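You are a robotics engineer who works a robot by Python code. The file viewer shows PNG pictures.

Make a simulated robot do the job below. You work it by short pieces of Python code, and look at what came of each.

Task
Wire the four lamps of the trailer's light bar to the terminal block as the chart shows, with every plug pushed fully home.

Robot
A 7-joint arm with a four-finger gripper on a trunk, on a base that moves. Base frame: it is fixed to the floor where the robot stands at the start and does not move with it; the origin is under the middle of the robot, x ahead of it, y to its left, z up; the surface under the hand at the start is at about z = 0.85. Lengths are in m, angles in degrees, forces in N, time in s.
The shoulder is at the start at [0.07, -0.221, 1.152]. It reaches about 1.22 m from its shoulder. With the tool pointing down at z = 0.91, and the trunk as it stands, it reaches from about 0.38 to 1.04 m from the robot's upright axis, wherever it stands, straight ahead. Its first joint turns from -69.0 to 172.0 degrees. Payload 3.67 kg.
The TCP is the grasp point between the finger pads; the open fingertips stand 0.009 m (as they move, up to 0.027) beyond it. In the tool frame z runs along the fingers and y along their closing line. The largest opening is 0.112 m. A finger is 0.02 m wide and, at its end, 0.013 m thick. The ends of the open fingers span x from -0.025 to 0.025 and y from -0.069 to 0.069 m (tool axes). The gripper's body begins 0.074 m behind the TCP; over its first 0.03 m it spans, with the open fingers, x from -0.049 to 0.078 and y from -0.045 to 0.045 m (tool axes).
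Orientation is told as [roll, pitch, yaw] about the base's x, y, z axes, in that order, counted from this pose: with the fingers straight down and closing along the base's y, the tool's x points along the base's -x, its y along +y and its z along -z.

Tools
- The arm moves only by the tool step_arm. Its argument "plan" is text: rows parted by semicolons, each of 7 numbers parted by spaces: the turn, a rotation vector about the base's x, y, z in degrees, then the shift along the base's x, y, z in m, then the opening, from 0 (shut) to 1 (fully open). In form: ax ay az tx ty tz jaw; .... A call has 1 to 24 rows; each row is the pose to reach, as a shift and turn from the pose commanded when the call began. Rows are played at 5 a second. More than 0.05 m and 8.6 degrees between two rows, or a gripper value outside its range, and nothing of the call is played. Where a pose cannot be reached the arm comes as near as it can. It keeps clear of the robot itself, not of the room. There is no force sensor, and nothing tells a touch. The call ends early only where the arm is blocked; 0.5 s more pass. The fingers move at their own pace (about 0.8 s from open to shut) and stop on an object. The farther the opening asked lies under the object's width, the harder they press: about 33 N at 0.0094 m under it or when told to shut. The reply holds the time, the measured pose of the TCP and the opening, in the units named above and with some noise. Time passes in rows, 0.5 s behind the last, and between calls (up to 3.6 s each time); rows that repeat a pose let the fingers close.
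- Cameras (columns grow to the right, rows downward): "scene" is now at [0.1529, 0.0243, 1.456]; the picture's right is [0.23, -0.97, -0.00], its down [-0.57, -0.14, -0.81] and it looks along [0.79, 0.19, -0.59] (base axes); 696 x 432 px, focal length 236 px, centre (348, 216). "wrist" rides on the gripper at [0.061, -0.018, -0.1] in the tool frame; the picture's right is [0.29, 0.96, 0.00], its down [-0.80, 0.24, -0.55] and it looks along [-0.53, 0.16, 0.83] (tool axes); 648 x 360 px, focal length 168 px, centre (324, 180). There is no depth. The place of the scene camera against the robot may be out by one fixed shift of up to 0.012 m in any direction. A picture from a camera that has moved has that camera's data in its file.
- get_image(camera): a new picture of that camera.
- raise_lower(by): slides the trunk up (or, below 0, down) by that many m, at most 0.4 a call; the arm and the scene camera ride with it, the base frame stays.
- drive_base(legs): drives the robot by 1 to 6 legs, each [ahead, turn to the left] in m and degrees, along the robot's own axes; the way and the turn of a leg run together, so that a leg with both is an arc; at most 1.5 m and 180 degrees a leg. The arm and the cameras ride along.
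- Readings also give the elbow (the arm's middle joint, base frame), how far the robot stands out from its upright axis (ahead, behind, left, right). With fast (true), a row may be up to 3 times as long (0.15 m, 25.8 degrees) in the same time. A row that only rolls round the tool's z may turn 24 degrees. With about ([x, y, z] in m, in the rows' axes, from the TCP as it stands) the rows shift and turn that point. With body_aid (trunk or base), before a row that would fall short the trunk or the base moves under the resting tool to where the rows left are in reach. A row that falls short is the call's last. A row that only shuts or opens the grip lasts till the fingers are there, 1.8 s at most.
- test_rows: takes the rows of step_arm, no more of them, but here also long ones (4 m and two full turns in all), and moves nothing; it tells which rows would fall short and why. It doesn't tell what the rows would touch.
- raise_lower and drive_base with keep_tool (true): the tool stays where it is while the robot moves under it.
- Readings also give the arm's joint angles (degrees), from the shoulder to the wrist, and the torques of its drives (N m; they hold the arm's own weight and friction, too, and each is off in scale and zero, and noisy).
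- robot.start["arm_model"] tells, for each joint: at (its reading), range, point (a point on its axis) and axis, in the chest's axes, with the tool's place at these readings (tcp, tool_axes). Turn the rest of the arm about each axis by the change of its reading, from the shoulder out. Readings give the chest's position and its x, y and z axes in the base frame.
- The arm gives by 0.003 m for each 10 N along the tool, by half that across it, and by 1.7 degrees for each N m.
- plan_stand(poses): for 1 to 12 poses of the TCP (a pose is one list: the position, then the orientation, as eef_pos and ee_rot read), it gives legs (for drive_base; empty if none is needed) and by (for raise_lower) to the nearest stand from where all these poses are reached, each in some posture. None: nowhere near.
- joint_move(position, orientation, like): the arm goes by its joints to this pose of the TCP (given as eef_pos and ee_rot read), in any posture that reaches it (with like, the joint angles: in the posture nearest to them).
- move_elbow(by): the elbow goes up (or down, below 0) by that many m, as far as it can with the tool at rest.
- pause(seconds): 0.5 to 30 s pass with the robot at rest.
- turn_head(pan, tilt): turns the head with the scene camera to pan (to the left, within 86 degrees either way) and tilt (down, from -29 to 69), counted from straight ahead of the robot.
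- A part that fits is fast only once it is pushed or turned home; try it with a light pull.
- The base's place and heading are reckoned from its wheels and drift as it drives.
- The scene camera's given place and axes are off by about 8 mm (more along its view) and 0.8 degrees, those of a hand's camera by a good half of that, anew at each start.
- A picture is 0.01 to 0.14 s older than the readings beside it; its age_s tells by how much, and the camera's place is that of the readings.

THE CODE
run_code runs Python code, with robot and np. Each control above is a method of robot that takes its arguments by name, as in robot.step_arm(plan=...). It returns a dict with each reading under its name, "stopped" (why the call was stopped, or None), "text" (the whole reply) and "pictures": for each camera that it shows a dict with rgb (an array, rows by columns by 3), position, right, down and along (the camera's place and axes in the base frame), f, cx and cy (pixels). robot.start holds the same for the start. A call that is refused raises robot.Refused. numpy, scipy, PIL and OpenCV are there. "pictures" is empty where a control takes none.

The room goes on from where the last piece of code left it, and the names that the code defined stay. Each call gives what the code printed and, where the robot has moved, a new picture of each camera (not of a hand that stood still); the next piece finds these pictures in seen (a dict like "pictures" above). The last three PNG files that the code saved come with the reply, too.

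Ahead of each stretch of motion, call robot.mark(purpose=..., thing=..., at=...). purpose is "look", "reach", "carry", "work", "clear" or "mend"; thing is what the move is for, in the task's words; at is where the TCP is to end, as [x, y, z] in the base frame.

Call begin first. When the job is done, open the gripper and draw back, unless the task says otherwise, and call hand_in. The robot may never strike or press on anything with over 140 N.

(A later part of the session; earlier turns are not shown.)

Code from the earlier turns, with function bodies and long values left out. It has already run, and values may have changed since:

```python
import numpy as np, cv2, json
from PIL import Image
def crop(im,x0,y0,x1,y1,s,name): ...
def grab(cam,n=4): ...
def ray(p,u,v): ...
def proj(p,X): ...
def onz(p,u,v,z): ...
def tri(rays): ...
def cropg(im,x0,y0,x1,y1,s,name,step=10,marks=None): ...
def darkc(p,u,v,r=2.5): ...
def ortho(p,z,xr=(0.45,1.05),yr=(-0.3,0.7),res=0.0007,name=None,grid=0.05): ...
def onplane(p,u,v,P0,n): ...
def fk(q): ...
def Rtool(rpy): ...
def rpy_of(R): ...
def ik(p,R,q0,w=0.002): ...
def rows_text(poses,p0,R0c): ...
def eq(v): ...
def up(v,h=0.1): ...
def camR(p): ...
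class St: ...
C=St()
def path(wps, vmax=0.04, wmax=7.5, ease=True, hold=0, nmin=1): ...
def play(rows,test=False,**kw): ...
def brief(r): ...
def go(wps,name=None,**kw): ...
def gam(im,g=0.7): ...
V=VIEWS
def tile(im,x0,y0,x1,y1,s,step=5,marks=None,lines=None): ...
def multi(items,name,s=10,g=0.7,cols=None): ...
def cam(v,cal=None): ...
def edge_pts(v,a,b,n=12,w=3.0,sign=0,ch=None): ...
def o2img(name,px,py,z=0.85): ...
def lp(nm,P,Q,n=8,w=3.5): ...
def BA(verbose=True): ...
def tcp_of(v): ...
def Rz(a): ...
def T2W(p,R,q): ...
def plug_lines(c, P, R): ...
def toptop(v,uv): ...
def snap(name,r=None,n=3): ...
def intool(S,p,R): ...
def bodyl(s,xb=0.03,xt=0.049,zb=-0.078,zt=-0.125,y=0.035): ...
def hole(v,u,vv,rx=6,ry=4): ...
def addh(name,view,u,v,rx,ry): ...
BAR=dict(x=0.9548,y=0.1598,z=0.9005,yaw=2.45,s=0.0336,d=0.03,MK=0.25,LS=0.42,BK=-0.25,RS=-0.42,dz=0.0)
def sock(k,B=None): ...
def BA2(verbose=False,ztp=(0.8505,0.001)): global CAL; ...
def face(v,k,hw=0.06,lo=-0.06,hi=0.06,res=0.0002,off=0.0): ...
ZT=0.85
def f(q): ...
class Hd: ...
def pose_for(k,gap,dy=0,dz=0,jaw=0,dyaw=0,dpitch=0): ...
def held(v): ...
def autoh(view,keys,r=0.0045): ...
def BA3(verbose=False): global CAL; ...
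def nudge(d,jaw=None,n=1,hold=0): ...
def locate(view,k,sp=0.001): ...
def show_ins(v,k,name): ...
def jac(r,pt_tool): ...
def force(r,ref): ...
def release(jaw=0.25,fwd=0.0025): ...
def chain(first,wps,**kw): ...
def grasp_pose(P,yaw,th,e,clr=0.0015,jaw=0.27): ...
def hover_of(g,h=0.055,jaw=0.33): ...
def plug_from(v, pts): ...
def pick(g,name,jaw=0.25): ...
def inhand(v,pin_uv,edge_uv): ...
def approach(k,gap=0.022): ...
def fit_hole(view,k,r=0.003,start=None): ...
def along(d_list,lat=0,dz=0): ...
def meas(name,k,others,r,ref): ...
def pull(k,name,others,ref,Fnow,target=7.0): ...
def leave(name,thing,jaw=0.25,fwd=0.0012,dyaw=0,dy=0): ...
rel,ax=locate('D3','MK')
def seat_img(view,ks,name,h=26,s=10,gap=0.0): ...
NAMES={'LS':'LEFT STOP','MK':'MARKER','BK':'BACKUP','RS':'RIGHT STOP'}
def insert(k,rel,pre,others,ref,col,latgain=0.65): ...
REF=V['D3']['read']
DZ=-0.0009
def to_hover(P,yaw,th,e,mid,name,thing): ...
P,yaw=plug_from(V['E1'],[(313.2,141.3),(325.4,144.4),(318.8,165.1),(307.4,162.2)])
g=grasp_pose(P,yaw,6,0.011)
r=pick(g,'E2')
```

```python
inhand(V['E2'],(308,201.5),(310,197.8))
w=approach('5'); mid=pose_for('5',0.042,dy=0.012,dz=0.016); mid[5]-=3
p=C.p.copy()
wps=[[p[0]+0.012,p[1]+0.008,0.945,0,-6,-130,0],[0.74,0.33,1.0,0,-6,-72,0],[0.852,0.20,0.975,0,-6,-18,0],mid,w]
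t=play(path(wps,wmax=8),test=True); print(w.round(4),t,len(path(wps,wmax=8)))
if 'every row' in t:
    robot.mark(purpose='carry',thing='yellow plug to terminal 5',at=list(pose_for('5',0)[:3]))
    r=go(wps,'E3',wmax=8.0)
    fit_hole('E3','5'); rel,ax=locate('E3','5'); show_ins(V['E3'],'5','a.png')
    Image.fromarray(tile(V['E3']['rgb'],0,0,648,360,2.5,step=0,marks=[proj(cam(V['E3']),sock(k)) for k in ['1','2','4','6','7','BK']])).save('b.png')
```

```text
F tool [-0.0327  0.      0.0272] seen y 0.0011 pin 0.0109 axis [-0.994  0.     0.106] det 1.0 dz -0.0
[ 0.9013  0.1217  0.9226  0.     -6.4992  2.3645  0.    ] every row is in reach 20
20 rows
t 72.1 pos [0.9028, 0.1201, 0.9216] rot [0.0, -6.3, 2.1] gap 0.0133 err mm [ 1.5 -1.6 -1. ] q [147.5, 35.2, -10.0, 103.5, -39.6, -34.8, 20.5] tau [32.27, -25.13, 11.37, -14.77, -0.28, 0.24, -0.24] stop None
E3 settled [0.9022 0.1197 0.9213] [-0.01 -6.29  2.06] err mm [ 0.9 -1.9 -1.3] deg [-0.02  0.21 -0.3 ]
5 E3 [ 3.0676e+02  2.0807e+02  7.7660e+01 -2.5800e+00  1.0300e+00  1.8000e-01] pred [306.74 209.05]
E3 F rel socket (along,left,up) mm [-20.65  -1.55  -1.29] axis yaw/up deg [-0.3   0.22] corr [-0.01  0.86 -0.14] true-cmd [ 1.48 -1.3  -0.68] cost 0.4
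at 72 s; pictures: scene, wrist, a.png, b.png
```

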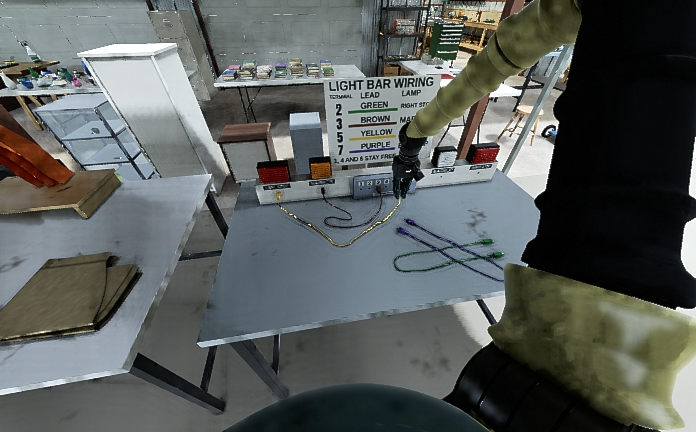

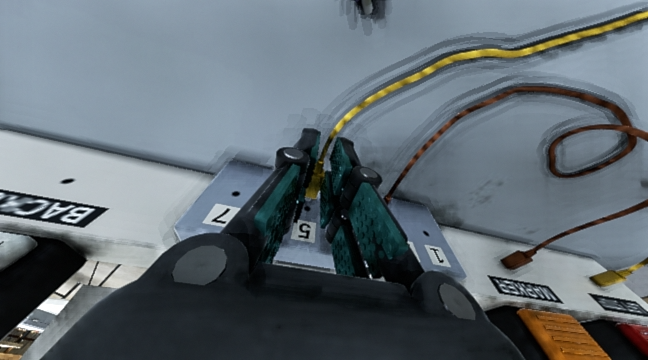

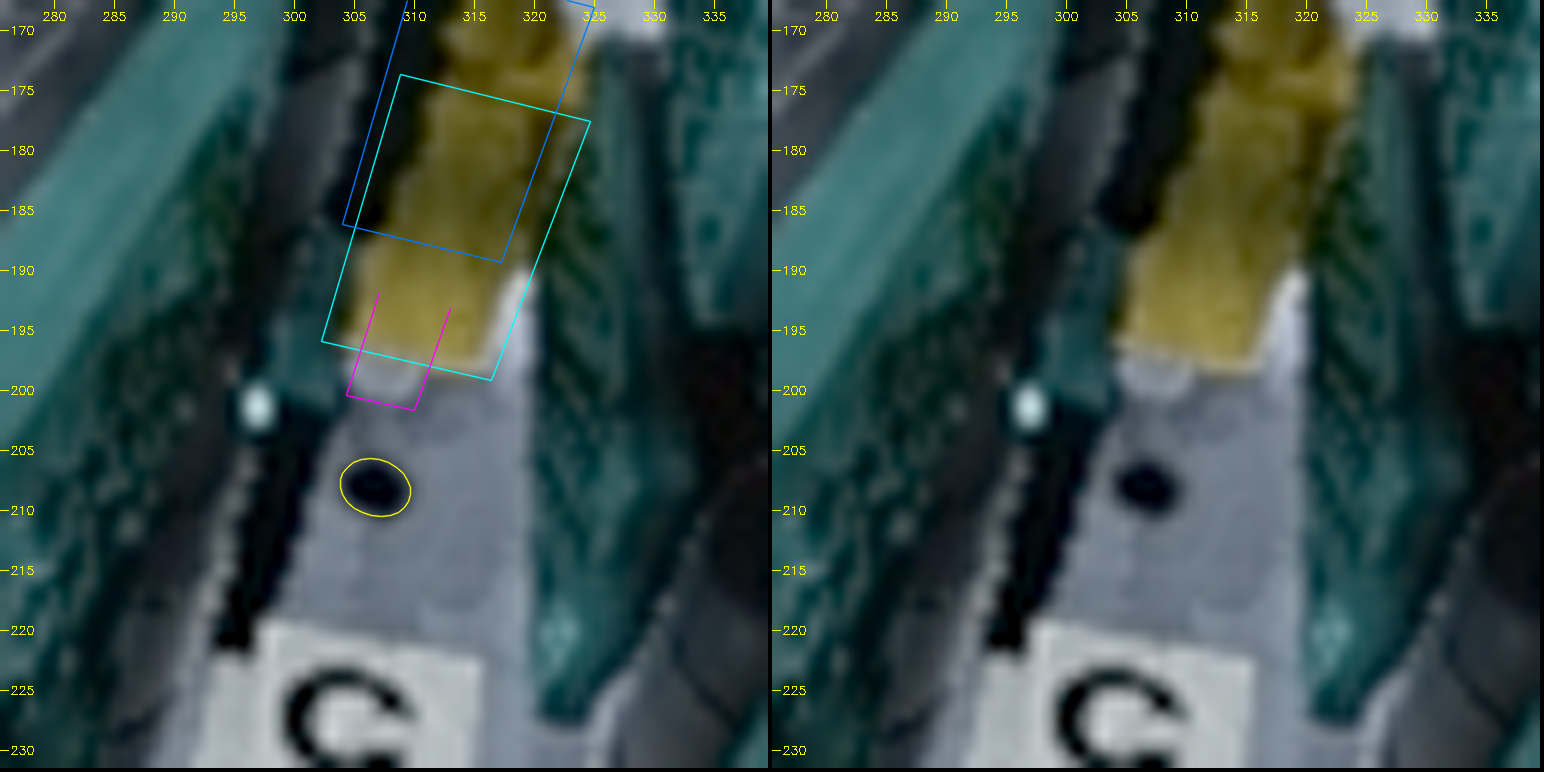

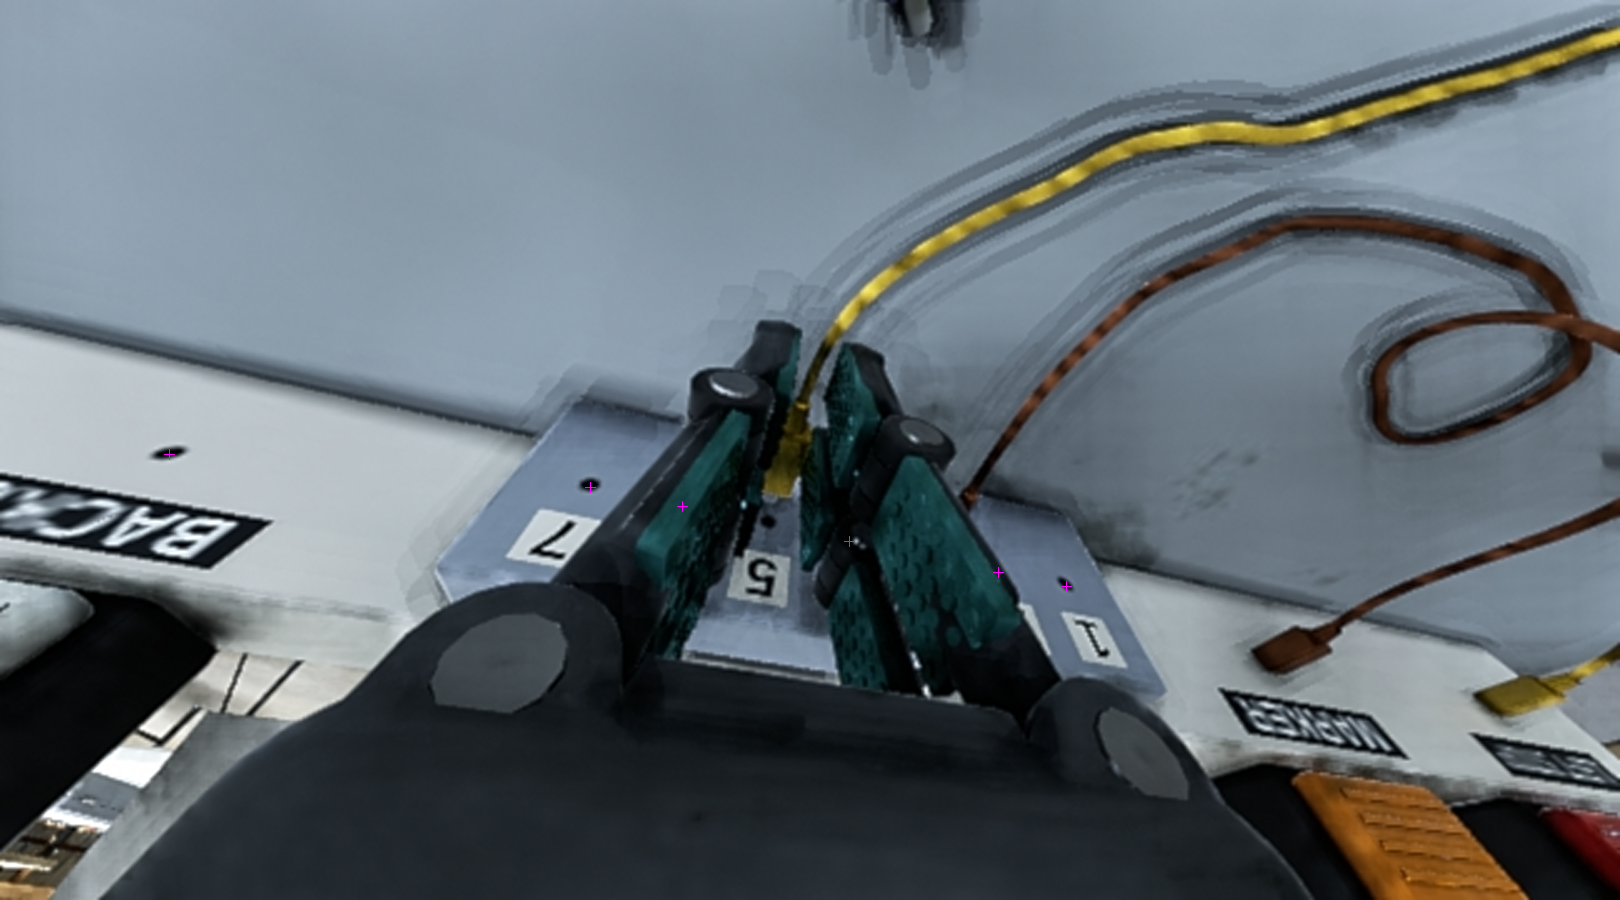

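```python
autoh('E3',['1','7','BK'],r=0.005); rel,ax=locate('E3','5')
REF=V['E3']['read']
res=insert('5',rel,'E4',['1','7','BK'],REF,'yellow')
```

```text
1 [425.65 233.1 ] [-0.25 -0.93] | 7 [235.42 193.39] [-0.01 -0.71] | BK [ 67.12 180.75] [-0.09 -0.43] | 
E3 F rel socket (along,left,up) mm [-20.77  -1.53  -1.3 ] axis yaw/up deg [-0.34  0.19] corr [-0.09  0.8  -0.23] true-cmd [ 1.38 -1.3  -0.67] cost 3.6
t 73.0 pos [0.914, 0.1233, 0.9238] rot [0.1, -6.3, 2.5] gap 0.0133 err mm [-1.5  0.1  0.8] q [146.4, 35.4, -8.9, 101.7, -39.1, -35.9, 19.7] tau [32.6, -25.44, 13.35, -16.9, -0.25, 1.03, -0.19] stop None
E4a settled [0.915  0.1217 0.923 ] [ 0.09 -6.16  2.47] err mm [-0.5 -1.5 -0. ] deg [0.08 0.34 0.12]
force by hand (along,left,up) N [ 3.3  1.2 -0.1] M [ 0.01  0.02 -0.06] res [-0.43  0.3   0.65 -0.65  0.01 -0.03  0.03]
1 [429.95 226.35] [-0.91  0.01] | 7 [233.18 182.59] [-0.06  0.36] | BK [ 56.29 168.06] [1.63 0.54] | 
E4a F rel socket (along,left,up) mm [-9.35  0.34  0.1 ] axis yaw/up deg [0.05 0.07] corr [ 0.78 -0.25 -0.92] true-cmd [-1.45 -0.76  0.41] cost 1.2
t 73.9 pos [0.9229, 0.1217, 0.9247] rot [0.1, -5.1, 2.7] gap 0.0133 err mm [-6.8 -1.9  1.7] q [145.1, 35.9, -7.6, 99.4, -38.2, -38.3, 18.4] tau [36.15, -25.34, 15.45, -31.66, -1.62, 6.55, -0.25] stop None
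E4b settled [0.9223 0.1235 0.924 ] [ 0.14 -5.15  2.59] err mm [-7.4 -0.1  1. ] deg [0.08 1.35 0.24]
force by hand (along,left,up) N [29.  -1.3 -3.9] M [ 0.06  0.05 -0.  ] res [-0.29  2.26  0.3  -2.03  0.12 -0.06 -0.07]
1 [434.53 222.19] [0.95 0.09] | 7 [232.9  175.98] [1.75 0.39] | BK [ 48.45 160.9 ] [2.81 0.61] | 
E4b F rel socket (along,left,up) mm [-1.7   0.26  0.29] axis yaw/up deg [ 0.19 -0.94] corr [-1.07 -0.26 -0.51] true-cmd [-7.58 -0.97  1.2 ] cost 0.9
t 74.6 pos [0.9218, 0.1216, 0.9215] rot [0.2, -6.6, 2.7] gap 0.0133 err mm [ 3.4 -1.5 -1.5] q [146.1, 35.5, -8.8, 101.0, -38.8, -35.8, 19.0] tau [33.09, -22.97, 8.36, -11.44, -0.24, -1.95, -0.09] stop None
E4c settled [0.9218 0.1215 0.9221] [ 0.08 -6.62  2.73] err mm [ 3.4 -1.6 -0.9] deg [ 0.08 -0.12  0.38]
force by hand (along,left,up) N [-9.6 -3.4  4.2] M [ 0.02 -0.01 -0.01] res [ 0.55  1.31  0.11  0.36 -0.01  0.01  0.01]
1 [434.29 222.37] [-1.11 -1.09] | 7 [232.94 176.11] [ 0.02 -0.47] | BK [ 49.38 160.37] [1.55 0.07] | 
E4c F rel socket (along,left,up) mm [-1.91  0.19  0.22] axis yaw/up deg [0.27 0.53] corr [ 0.61  0.52 -1.08] true-cmd [ 2.88 -0.68  0.21] cost 1.8
at 75 s; pictures: scene, wrist, a.png
```

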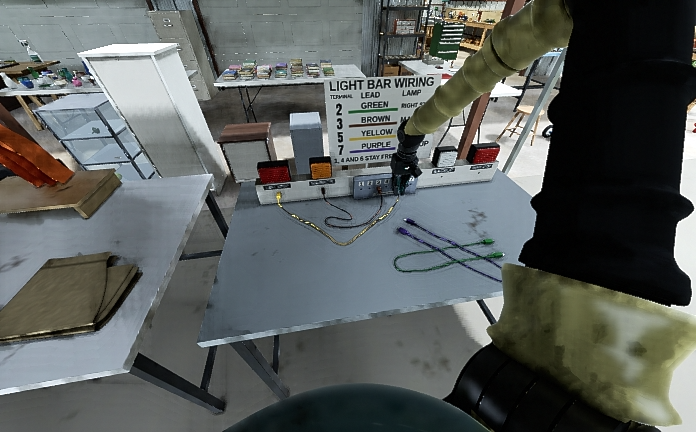

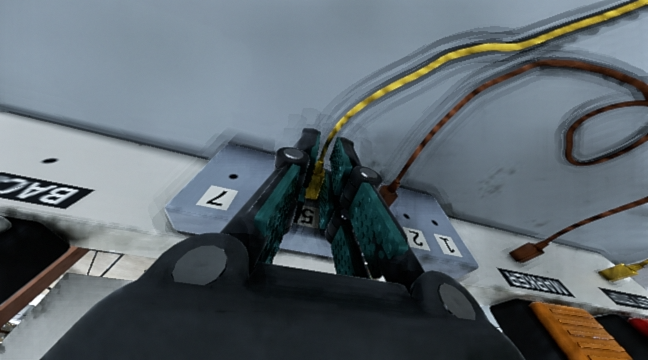

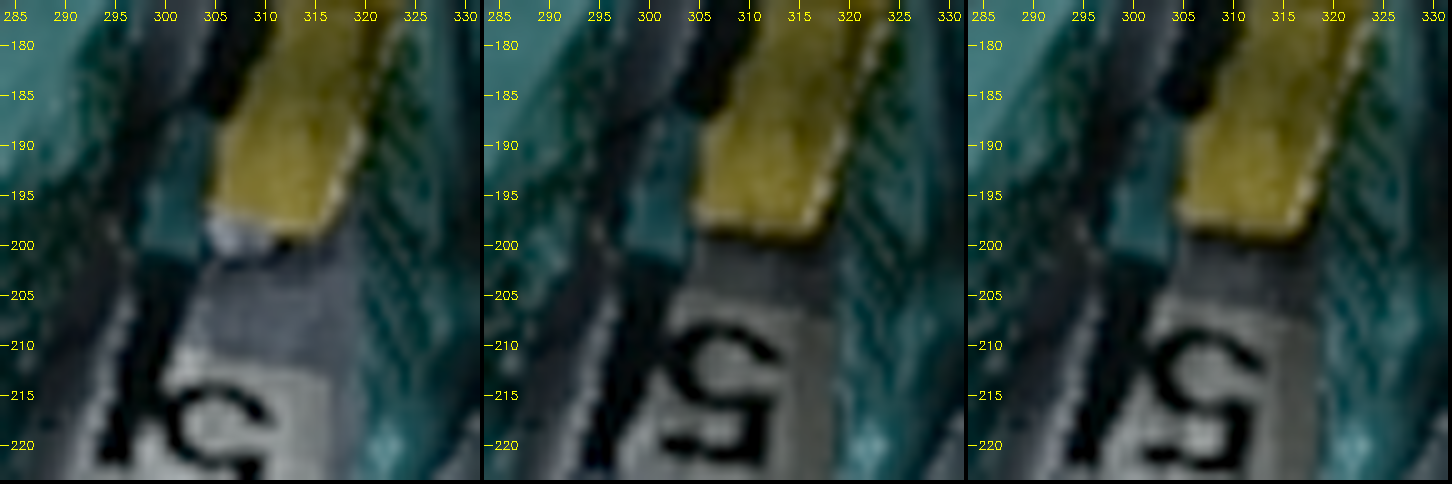

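```python
r=leave('E5','yellow plug in terminal 5',fwd=0.002,dyaw=3); snap('E5',r)
ims=[ortho(cam(V[n]),0.8595,xr=(0.70,0.85),yr=(0.05,0.20),res=0.0003,grid=0.02) for n in('C1','E1','E5')]
Image.fromarray(np.hstack(ims)).save('a.png')
```

```text
t 76.8 pos [0.8921, 0.1202, 0.9649] rot [-0.2, -6.3, 5.3] gap 0.0302 err mm [-0.3 -1.9 -0.1] q [152.4, 35.5, -10.3, 104.8, -40.2, -38.5, 17.8] tau [30.1, -27.12, 13.18, -15.25, -0.1, 0.12, -0.28] stop None
E5 settled [0.8925 0.1188 0.9658] [-0.32 -6.26  5.31] err mm [ 0.1 -3.3  0.8] deg [-0.34  0.21 -0.09]
at 77 s; pictures: scene, wrist, a.png
```

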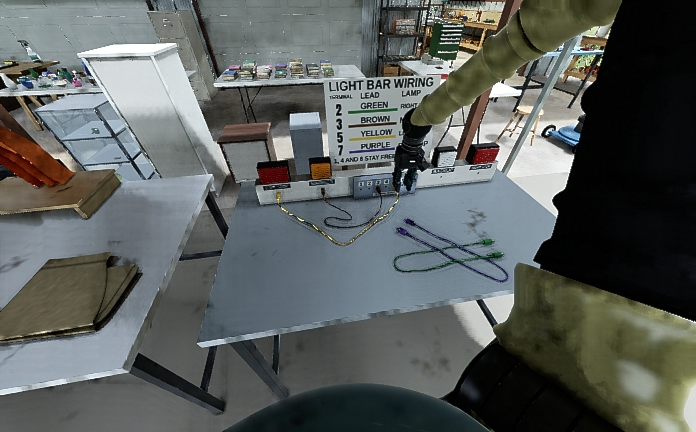

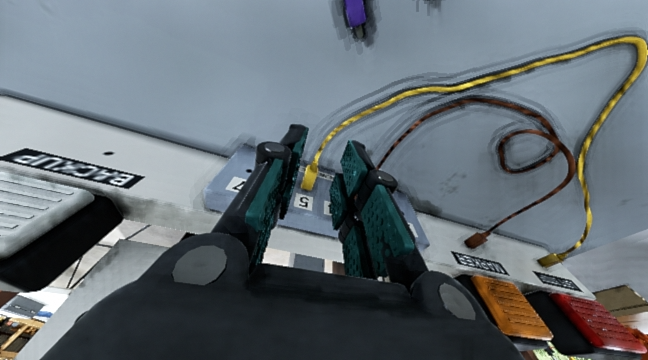

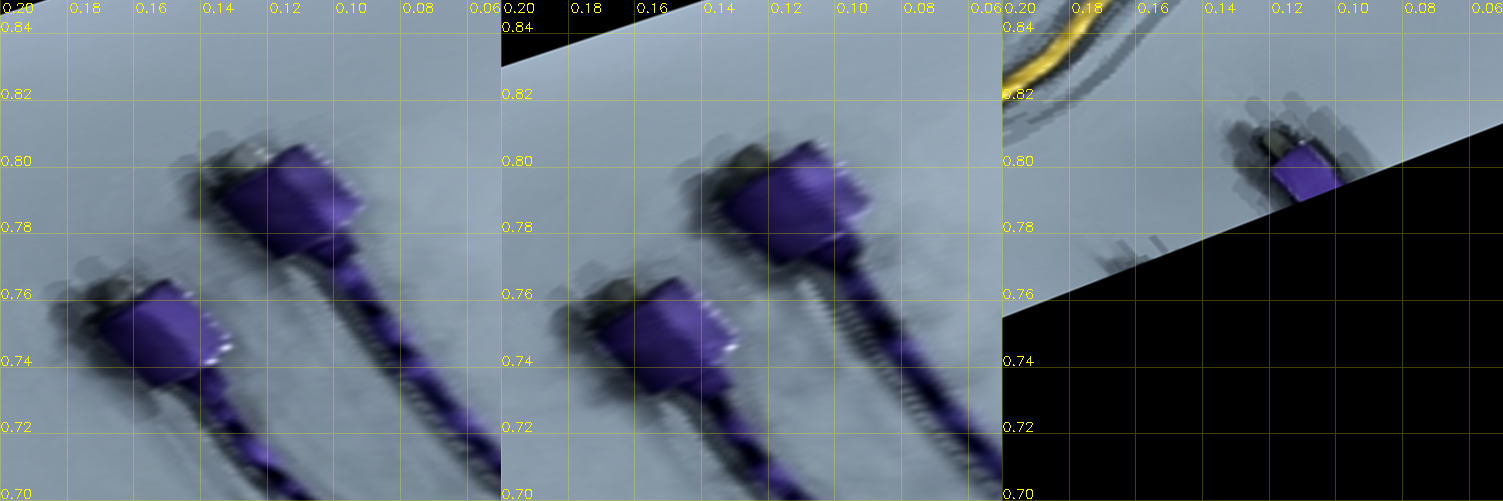

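```python
r=to_hover([0.793,0.106,0],44,8,0.012,[[0.825,0.10,0.965,0,-7,25,0.33]],'F1','purple lead, first plug')
```

```text
every row is in reach
6 rows
t 78.5 pos [0.773, 0.0853, 0.9361] rot [-0.1, -7.9, 44.0] gap 0.0366 err mm [ 0.1 -1.3 -0.4] q [167.5, 45.5, -20.1, 120.1, -55.1, -35.6, -13.1] tau [20.46, -33.42, 17.11, -10.25, -0.06, 0.07, -0.23] stop None
F1 settled [0.7726 0.0859 0.9357] [-0.16 -7.98 44.01] err mm [-0.3 -0.8 -0.8] deg [-0.12 -0.1  -0.01]
at 79 s; pictures: scene, wrist, a.png
```

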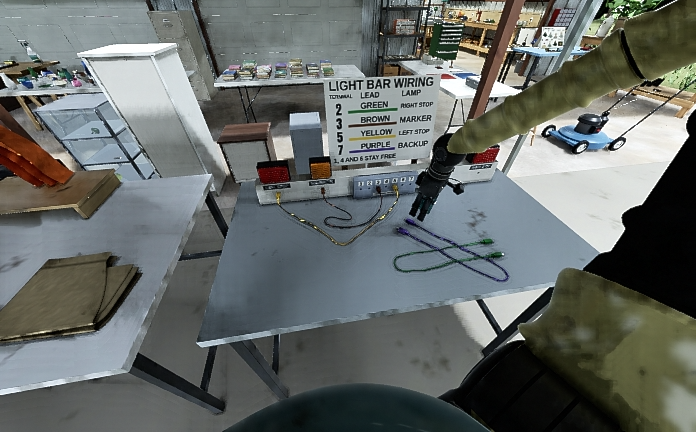

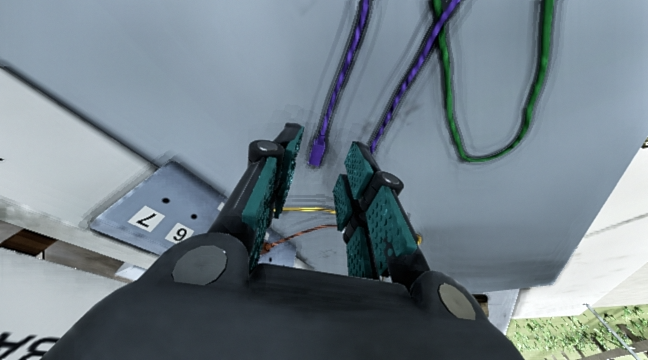

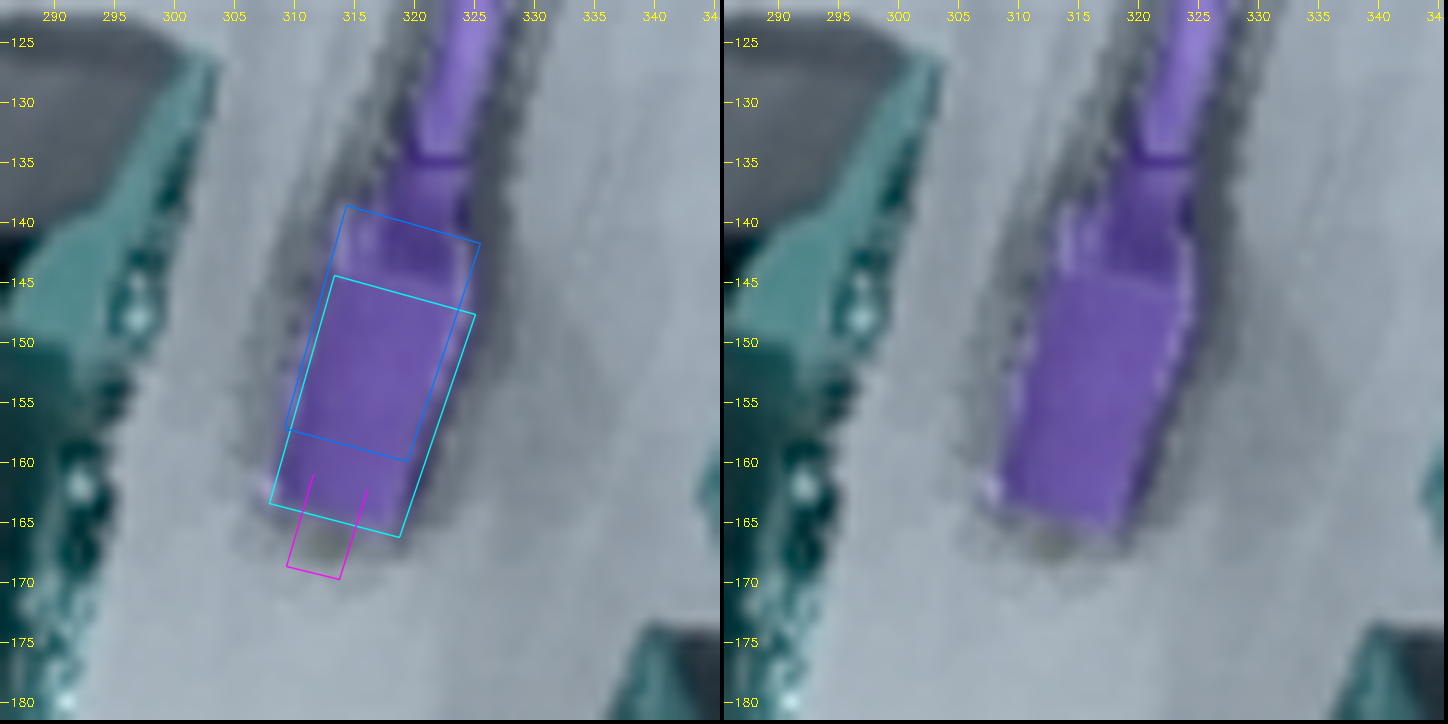

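```python
P,yaw=plug_from(V['F1'],[(312.5,143.3),(324.6,146.3),(318.6,166.3),(307.3,163.4)])
g=grasp_pose(P,yaw,8,0.012); print(g.round(4))
r=pick(g,'F2')
```

```text
plug [0.7936 0.1056 0.8565] 45.2 sides [0.0132 0.0276 0.0136 0.0272]
[ 0.774   0.0858  0.8815  0.     -8.     45.2279  0.27  ]
t 80.2 pos [0.7732, 0.0848, 0.8815] rot [0.0, -7.9, 45.3] gap 0.013 err mm [-0.8 -1.  -0. ] q [160.6, 46.3, -19.4, 119.4, -57.8, -30.1, -12.7] tau [23.09, -32.4, 15.31, -9.26, -0.04, 0.16, -0.17] stop None
F2 settled [0.7742 0.0845 0.8807] [-0.06 -7.78 45.42] err mm [ 0.2 -1.3 -0.9] deg [-0.2   0.11  0.19]
at 80 s; pictures: scene, wrist, a.png
```

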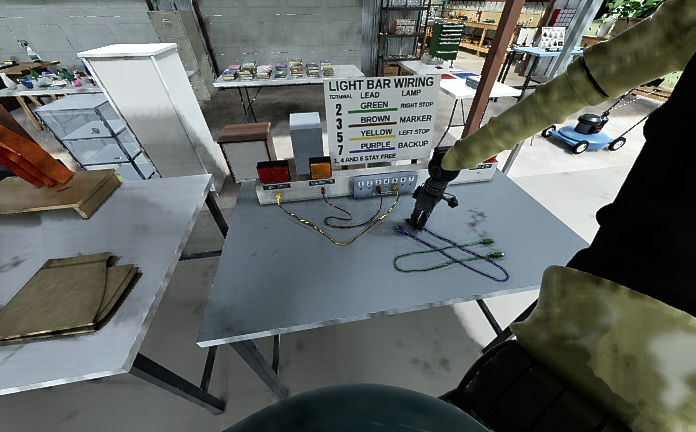

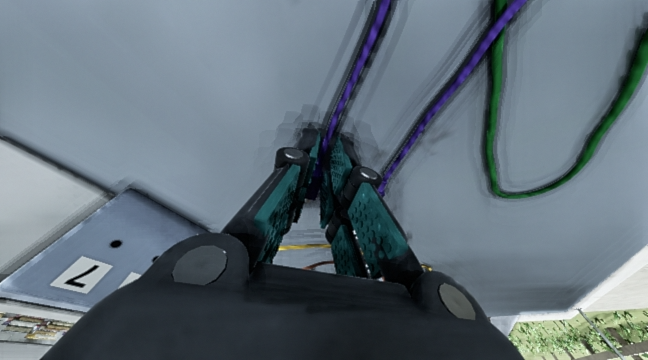

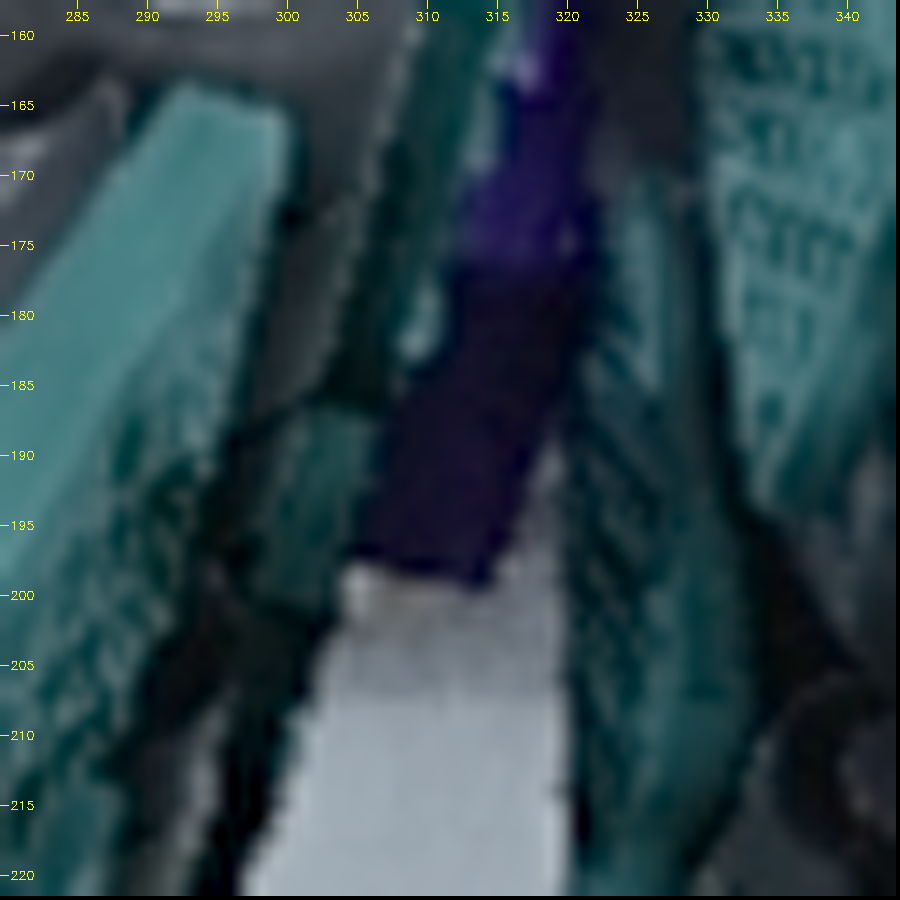

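```python
DZ=-0.0006
inhand(V['F2'],(307,202.5),(310,199.1))
w=approach('BK'); mid=pose_for('BK',0.055,dy=0.012,dz=0.008); mid[5]+=4
p=C.p.copy()
wps=[[p[0]+0.018,p[1]+0.002,0.918,0,-8,40,0],[0.852,0.005,0.94,0,-8,20,0],mid,w]
t=play(path(wps,vmax=0.028),test=True); print(w.round(4),t,len(path(wps,vmax=0.028)))
if 'every row' in t:
    robot.mark(purpose='carry',thing='purple plug to the BACKUP lamp',at=list(pose_for('BK',0)[:3]))
    r=go(wps,'F3',vmax=0.028)
    fit_hole('F3','BK'); rel,ax=locate('F3','BK'); show_ins(V['F3'],'BK','a.png')
    Image.fromarray(tile(V['F3']['rgb'],0,0,648,360,2.5,step=0,marks=[proj(cam(V['F3']),sock(k)) for k in ['1','2','4','6','7','RS']])).save('b.png')
```

```text
F tool [-0.0361  0.      0.0297] seen y 0.0008 pin 0.0116 axis [-0.991  0.     0.135] det 1.0 dz 0.0004
[ 0.9359 -0.0933  0.9238 -0.     -8.177   2.3645  0.    ] every row is in reach 12
12 rows
t 83.9 pos [0.9349, -0.0954, 0.9244] rot [0.0, -8.1, 2.3] gap 0.013 err mm [-1.  -2.1  0.6] q [153.4, 50.1, -18.7, 89.0, -41.4, -42.6, 1.8] tau [25.95, -37.89, 15.03, -15.89, 0.01, 0.26, -0.28] stop None
F3 settled [ 0.9354 -0.0982  0.9209] [ 0.08 -7.94  2.2 ] err mm [-0.6 -5.  -2.9] deg [ 0.07  0.24 -0.16]
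BK F3 [ 3.0800e+02  2.1108e+02  1.4715e+02 -1.8500e+00  1.0600e+00  1.6000e-01] pred [308.44 211.86]
F3 F rel socket (along,left,up) mm [-22.54  -4.01  -2.81] axis yaw/up deg [-0.15  0.18] corr [ 0.41  0.71 -0.09] true-cmd [-0.28 -3.96 -2.45] cost 0.4
at 84 s; pictures: scene, wrist, a.png, b.png
```

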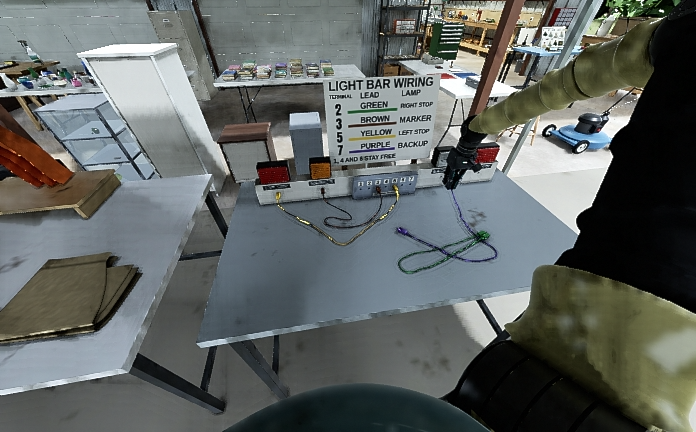

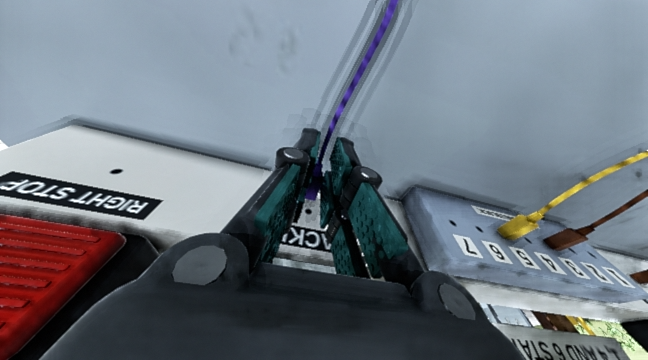

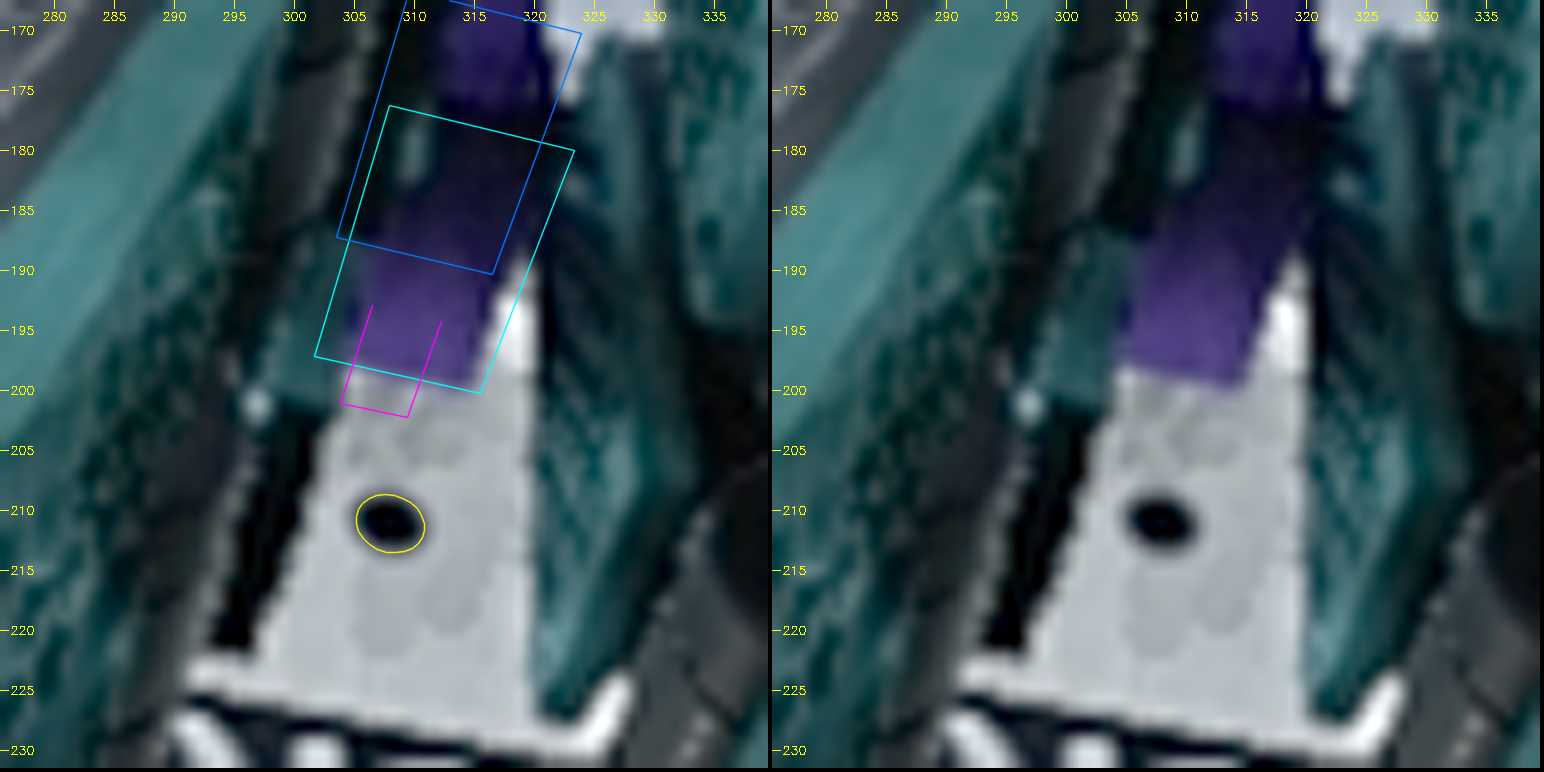

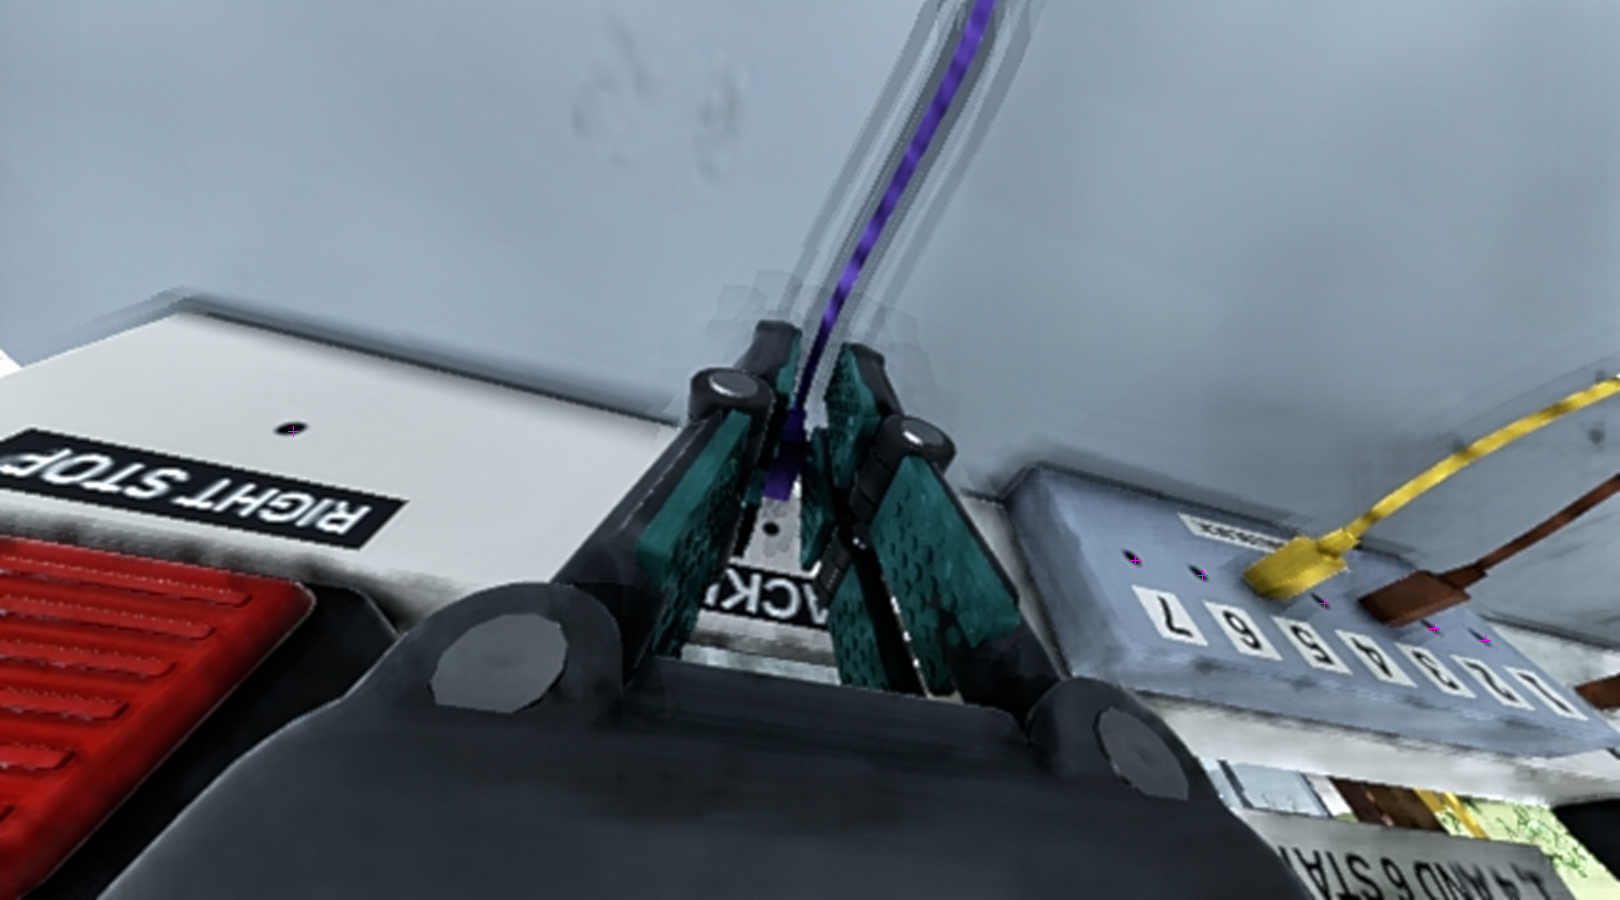

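```python
snap('F3b',V['F3']['read']); fit_hole('F3b','BK'); autoh('F3b',['7','6','RS'],r=0.005); rel,ax=locate('F3b','BK')
autoh('F3',['7','6','RS'],r=0.005); locate('F3','BK')
SF=grab('scene',4); ortho(SF,0.857,xr=(0.45,1.05),yr=(-0.35,0.35),res=0.0006,name='b.png'); cropg(gam(SF['rgb']),385,205,515,285,10,'a.png')
```

```text
F3b settled [ 0.9354 -0.0982  0.9209] [ 0.08 -7.94  2.2 ] err mm [-0.6 -5.  -2.9] deg [ 0.07  0.24 -0.16]
BK F3b [ 3.0800e+02  2.1108e+02  1.3695e+02 -1.4200e+00  1.0600e+00  1.6000e-01] pred [308.44 211.86]
7 [452.35 222.65] [-1.24 -0.83] | 6 [478.86 228.82] [-1.4  -0.73] | RS [115.92 171.03] [-0.71 -0.98] | 
F3b F rel socket (along,left,up) mm [-22.77  -4.06  -2.63] axis yaw/up deg [0.   0.18] corr [-0.07  0.56 -0.42] true-cmd [-0.51 -4.18 -2.27] cost 2.7
7 [452.34 222.65] [-1.24 -0.83] | 6 [478.86 228.83] [-1.4  -0.73] | RS [115.92 171.03] [-0.71 -0.98] | 
F3 F rel socket (along,left,up) mm [-22.78  -4.07  -2.63] axis yaw/up deg [0.   0.18] corr [-0.07  0.56 -0.42] true-cmd [-0.51 -4.18 -2.27] cost 2.8
at 84 s; pictures: b.png, a.png
```

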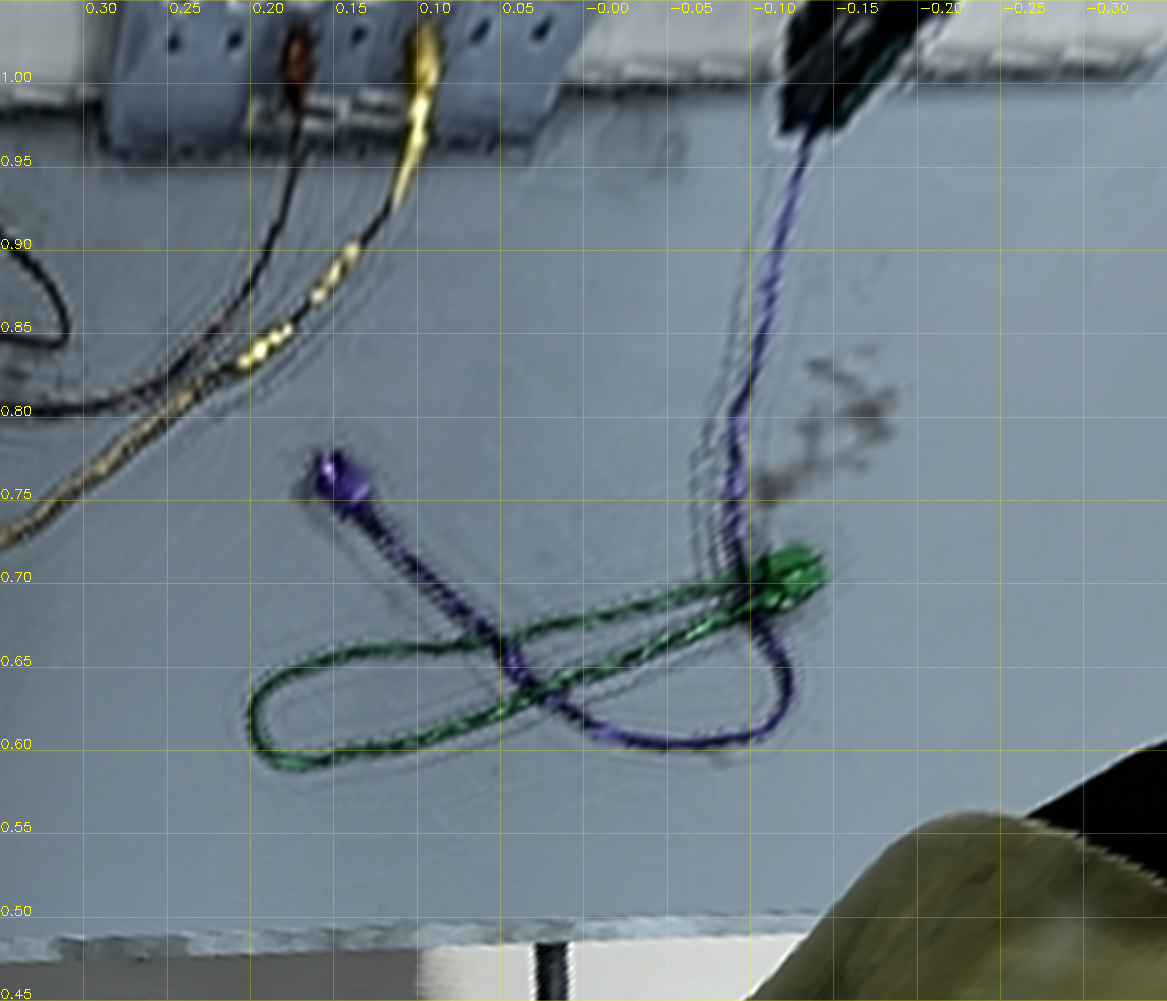

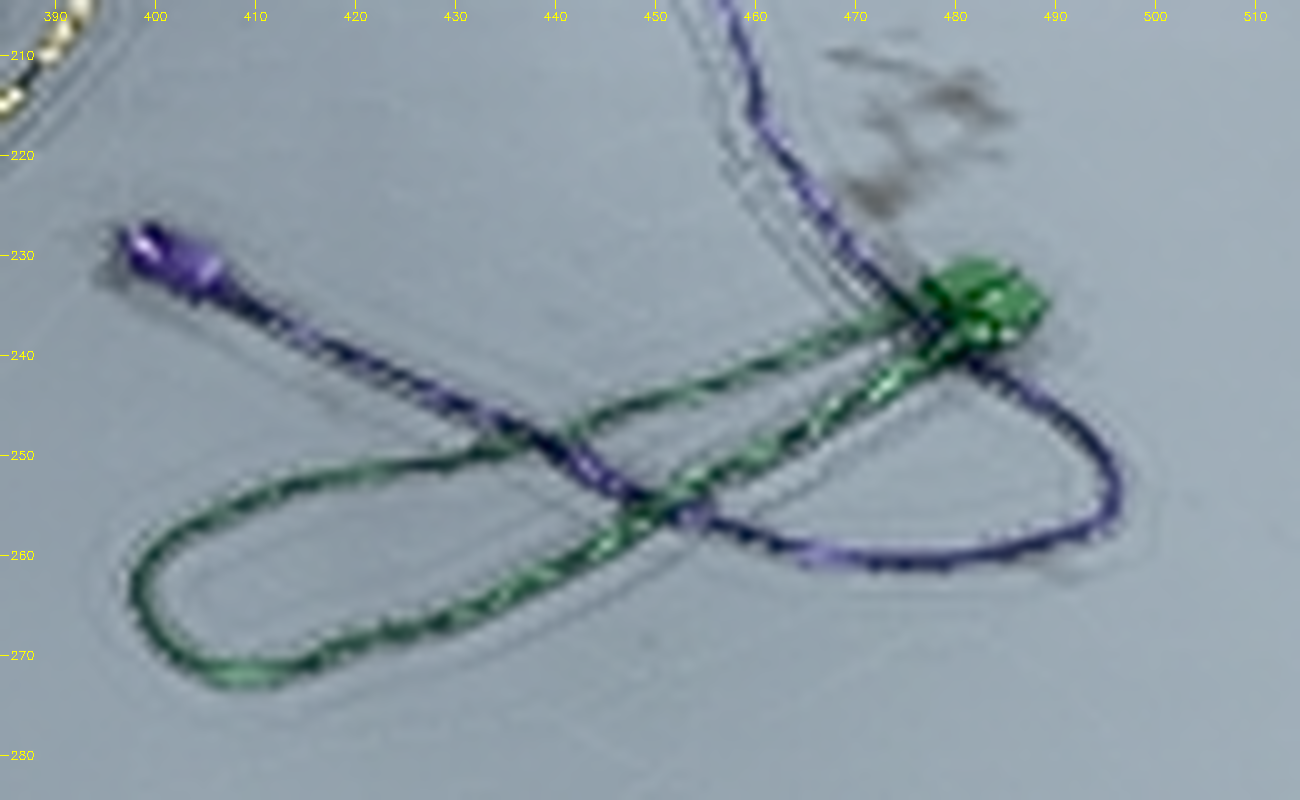

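```python
r=play(along([0.0035,0.007],lat=0.002,dz=0.0008)); brief(r); snap('F3c',r)
autoh('F3c',['7','6','RS'],r=0.005); rel,ax=locate('F3c','BK'); show_ins(V['F3c'],'BK','a.png')
```

```text
t 85.7 pos [0.9444, -0.0953, 0.9204] rot [0.1, -8.0, 2.3] gap 0.013 err mm [ 1.5 -4.3 -4.2] q [152.1, 50.2, -17.5, 87.8, -40.9, -43.1, 1.5] tau [27.57, -39.95, 15.63, -15.72, -0.21, 0.31, -0.23] stop None
F3c settled [ 0.9445 -0.0954  0.9216] [ 0.07 -7.9   2.28] err mm [ 1.6 -4.5 -3.1] deg [ 0.06  0.28 -0.08]
7 [456.75 217.71] [-1.36  0.1 ] | 6 [483.93 224.19] [-1.55  0.11] | RS [109.04 163.03] [0.95 0.69] | 
F3c F rel socket (along,left,up) mm [-14.84  -1.95  -2.25] axis yaw/up deg [-0.07  0.11] corr [ 0.41 -0.41 -1.07] true-cmd [ 0.45 -3.93 -2.65] cost 0.9
at 86 s; pictures: scene, wrist, a.png
```

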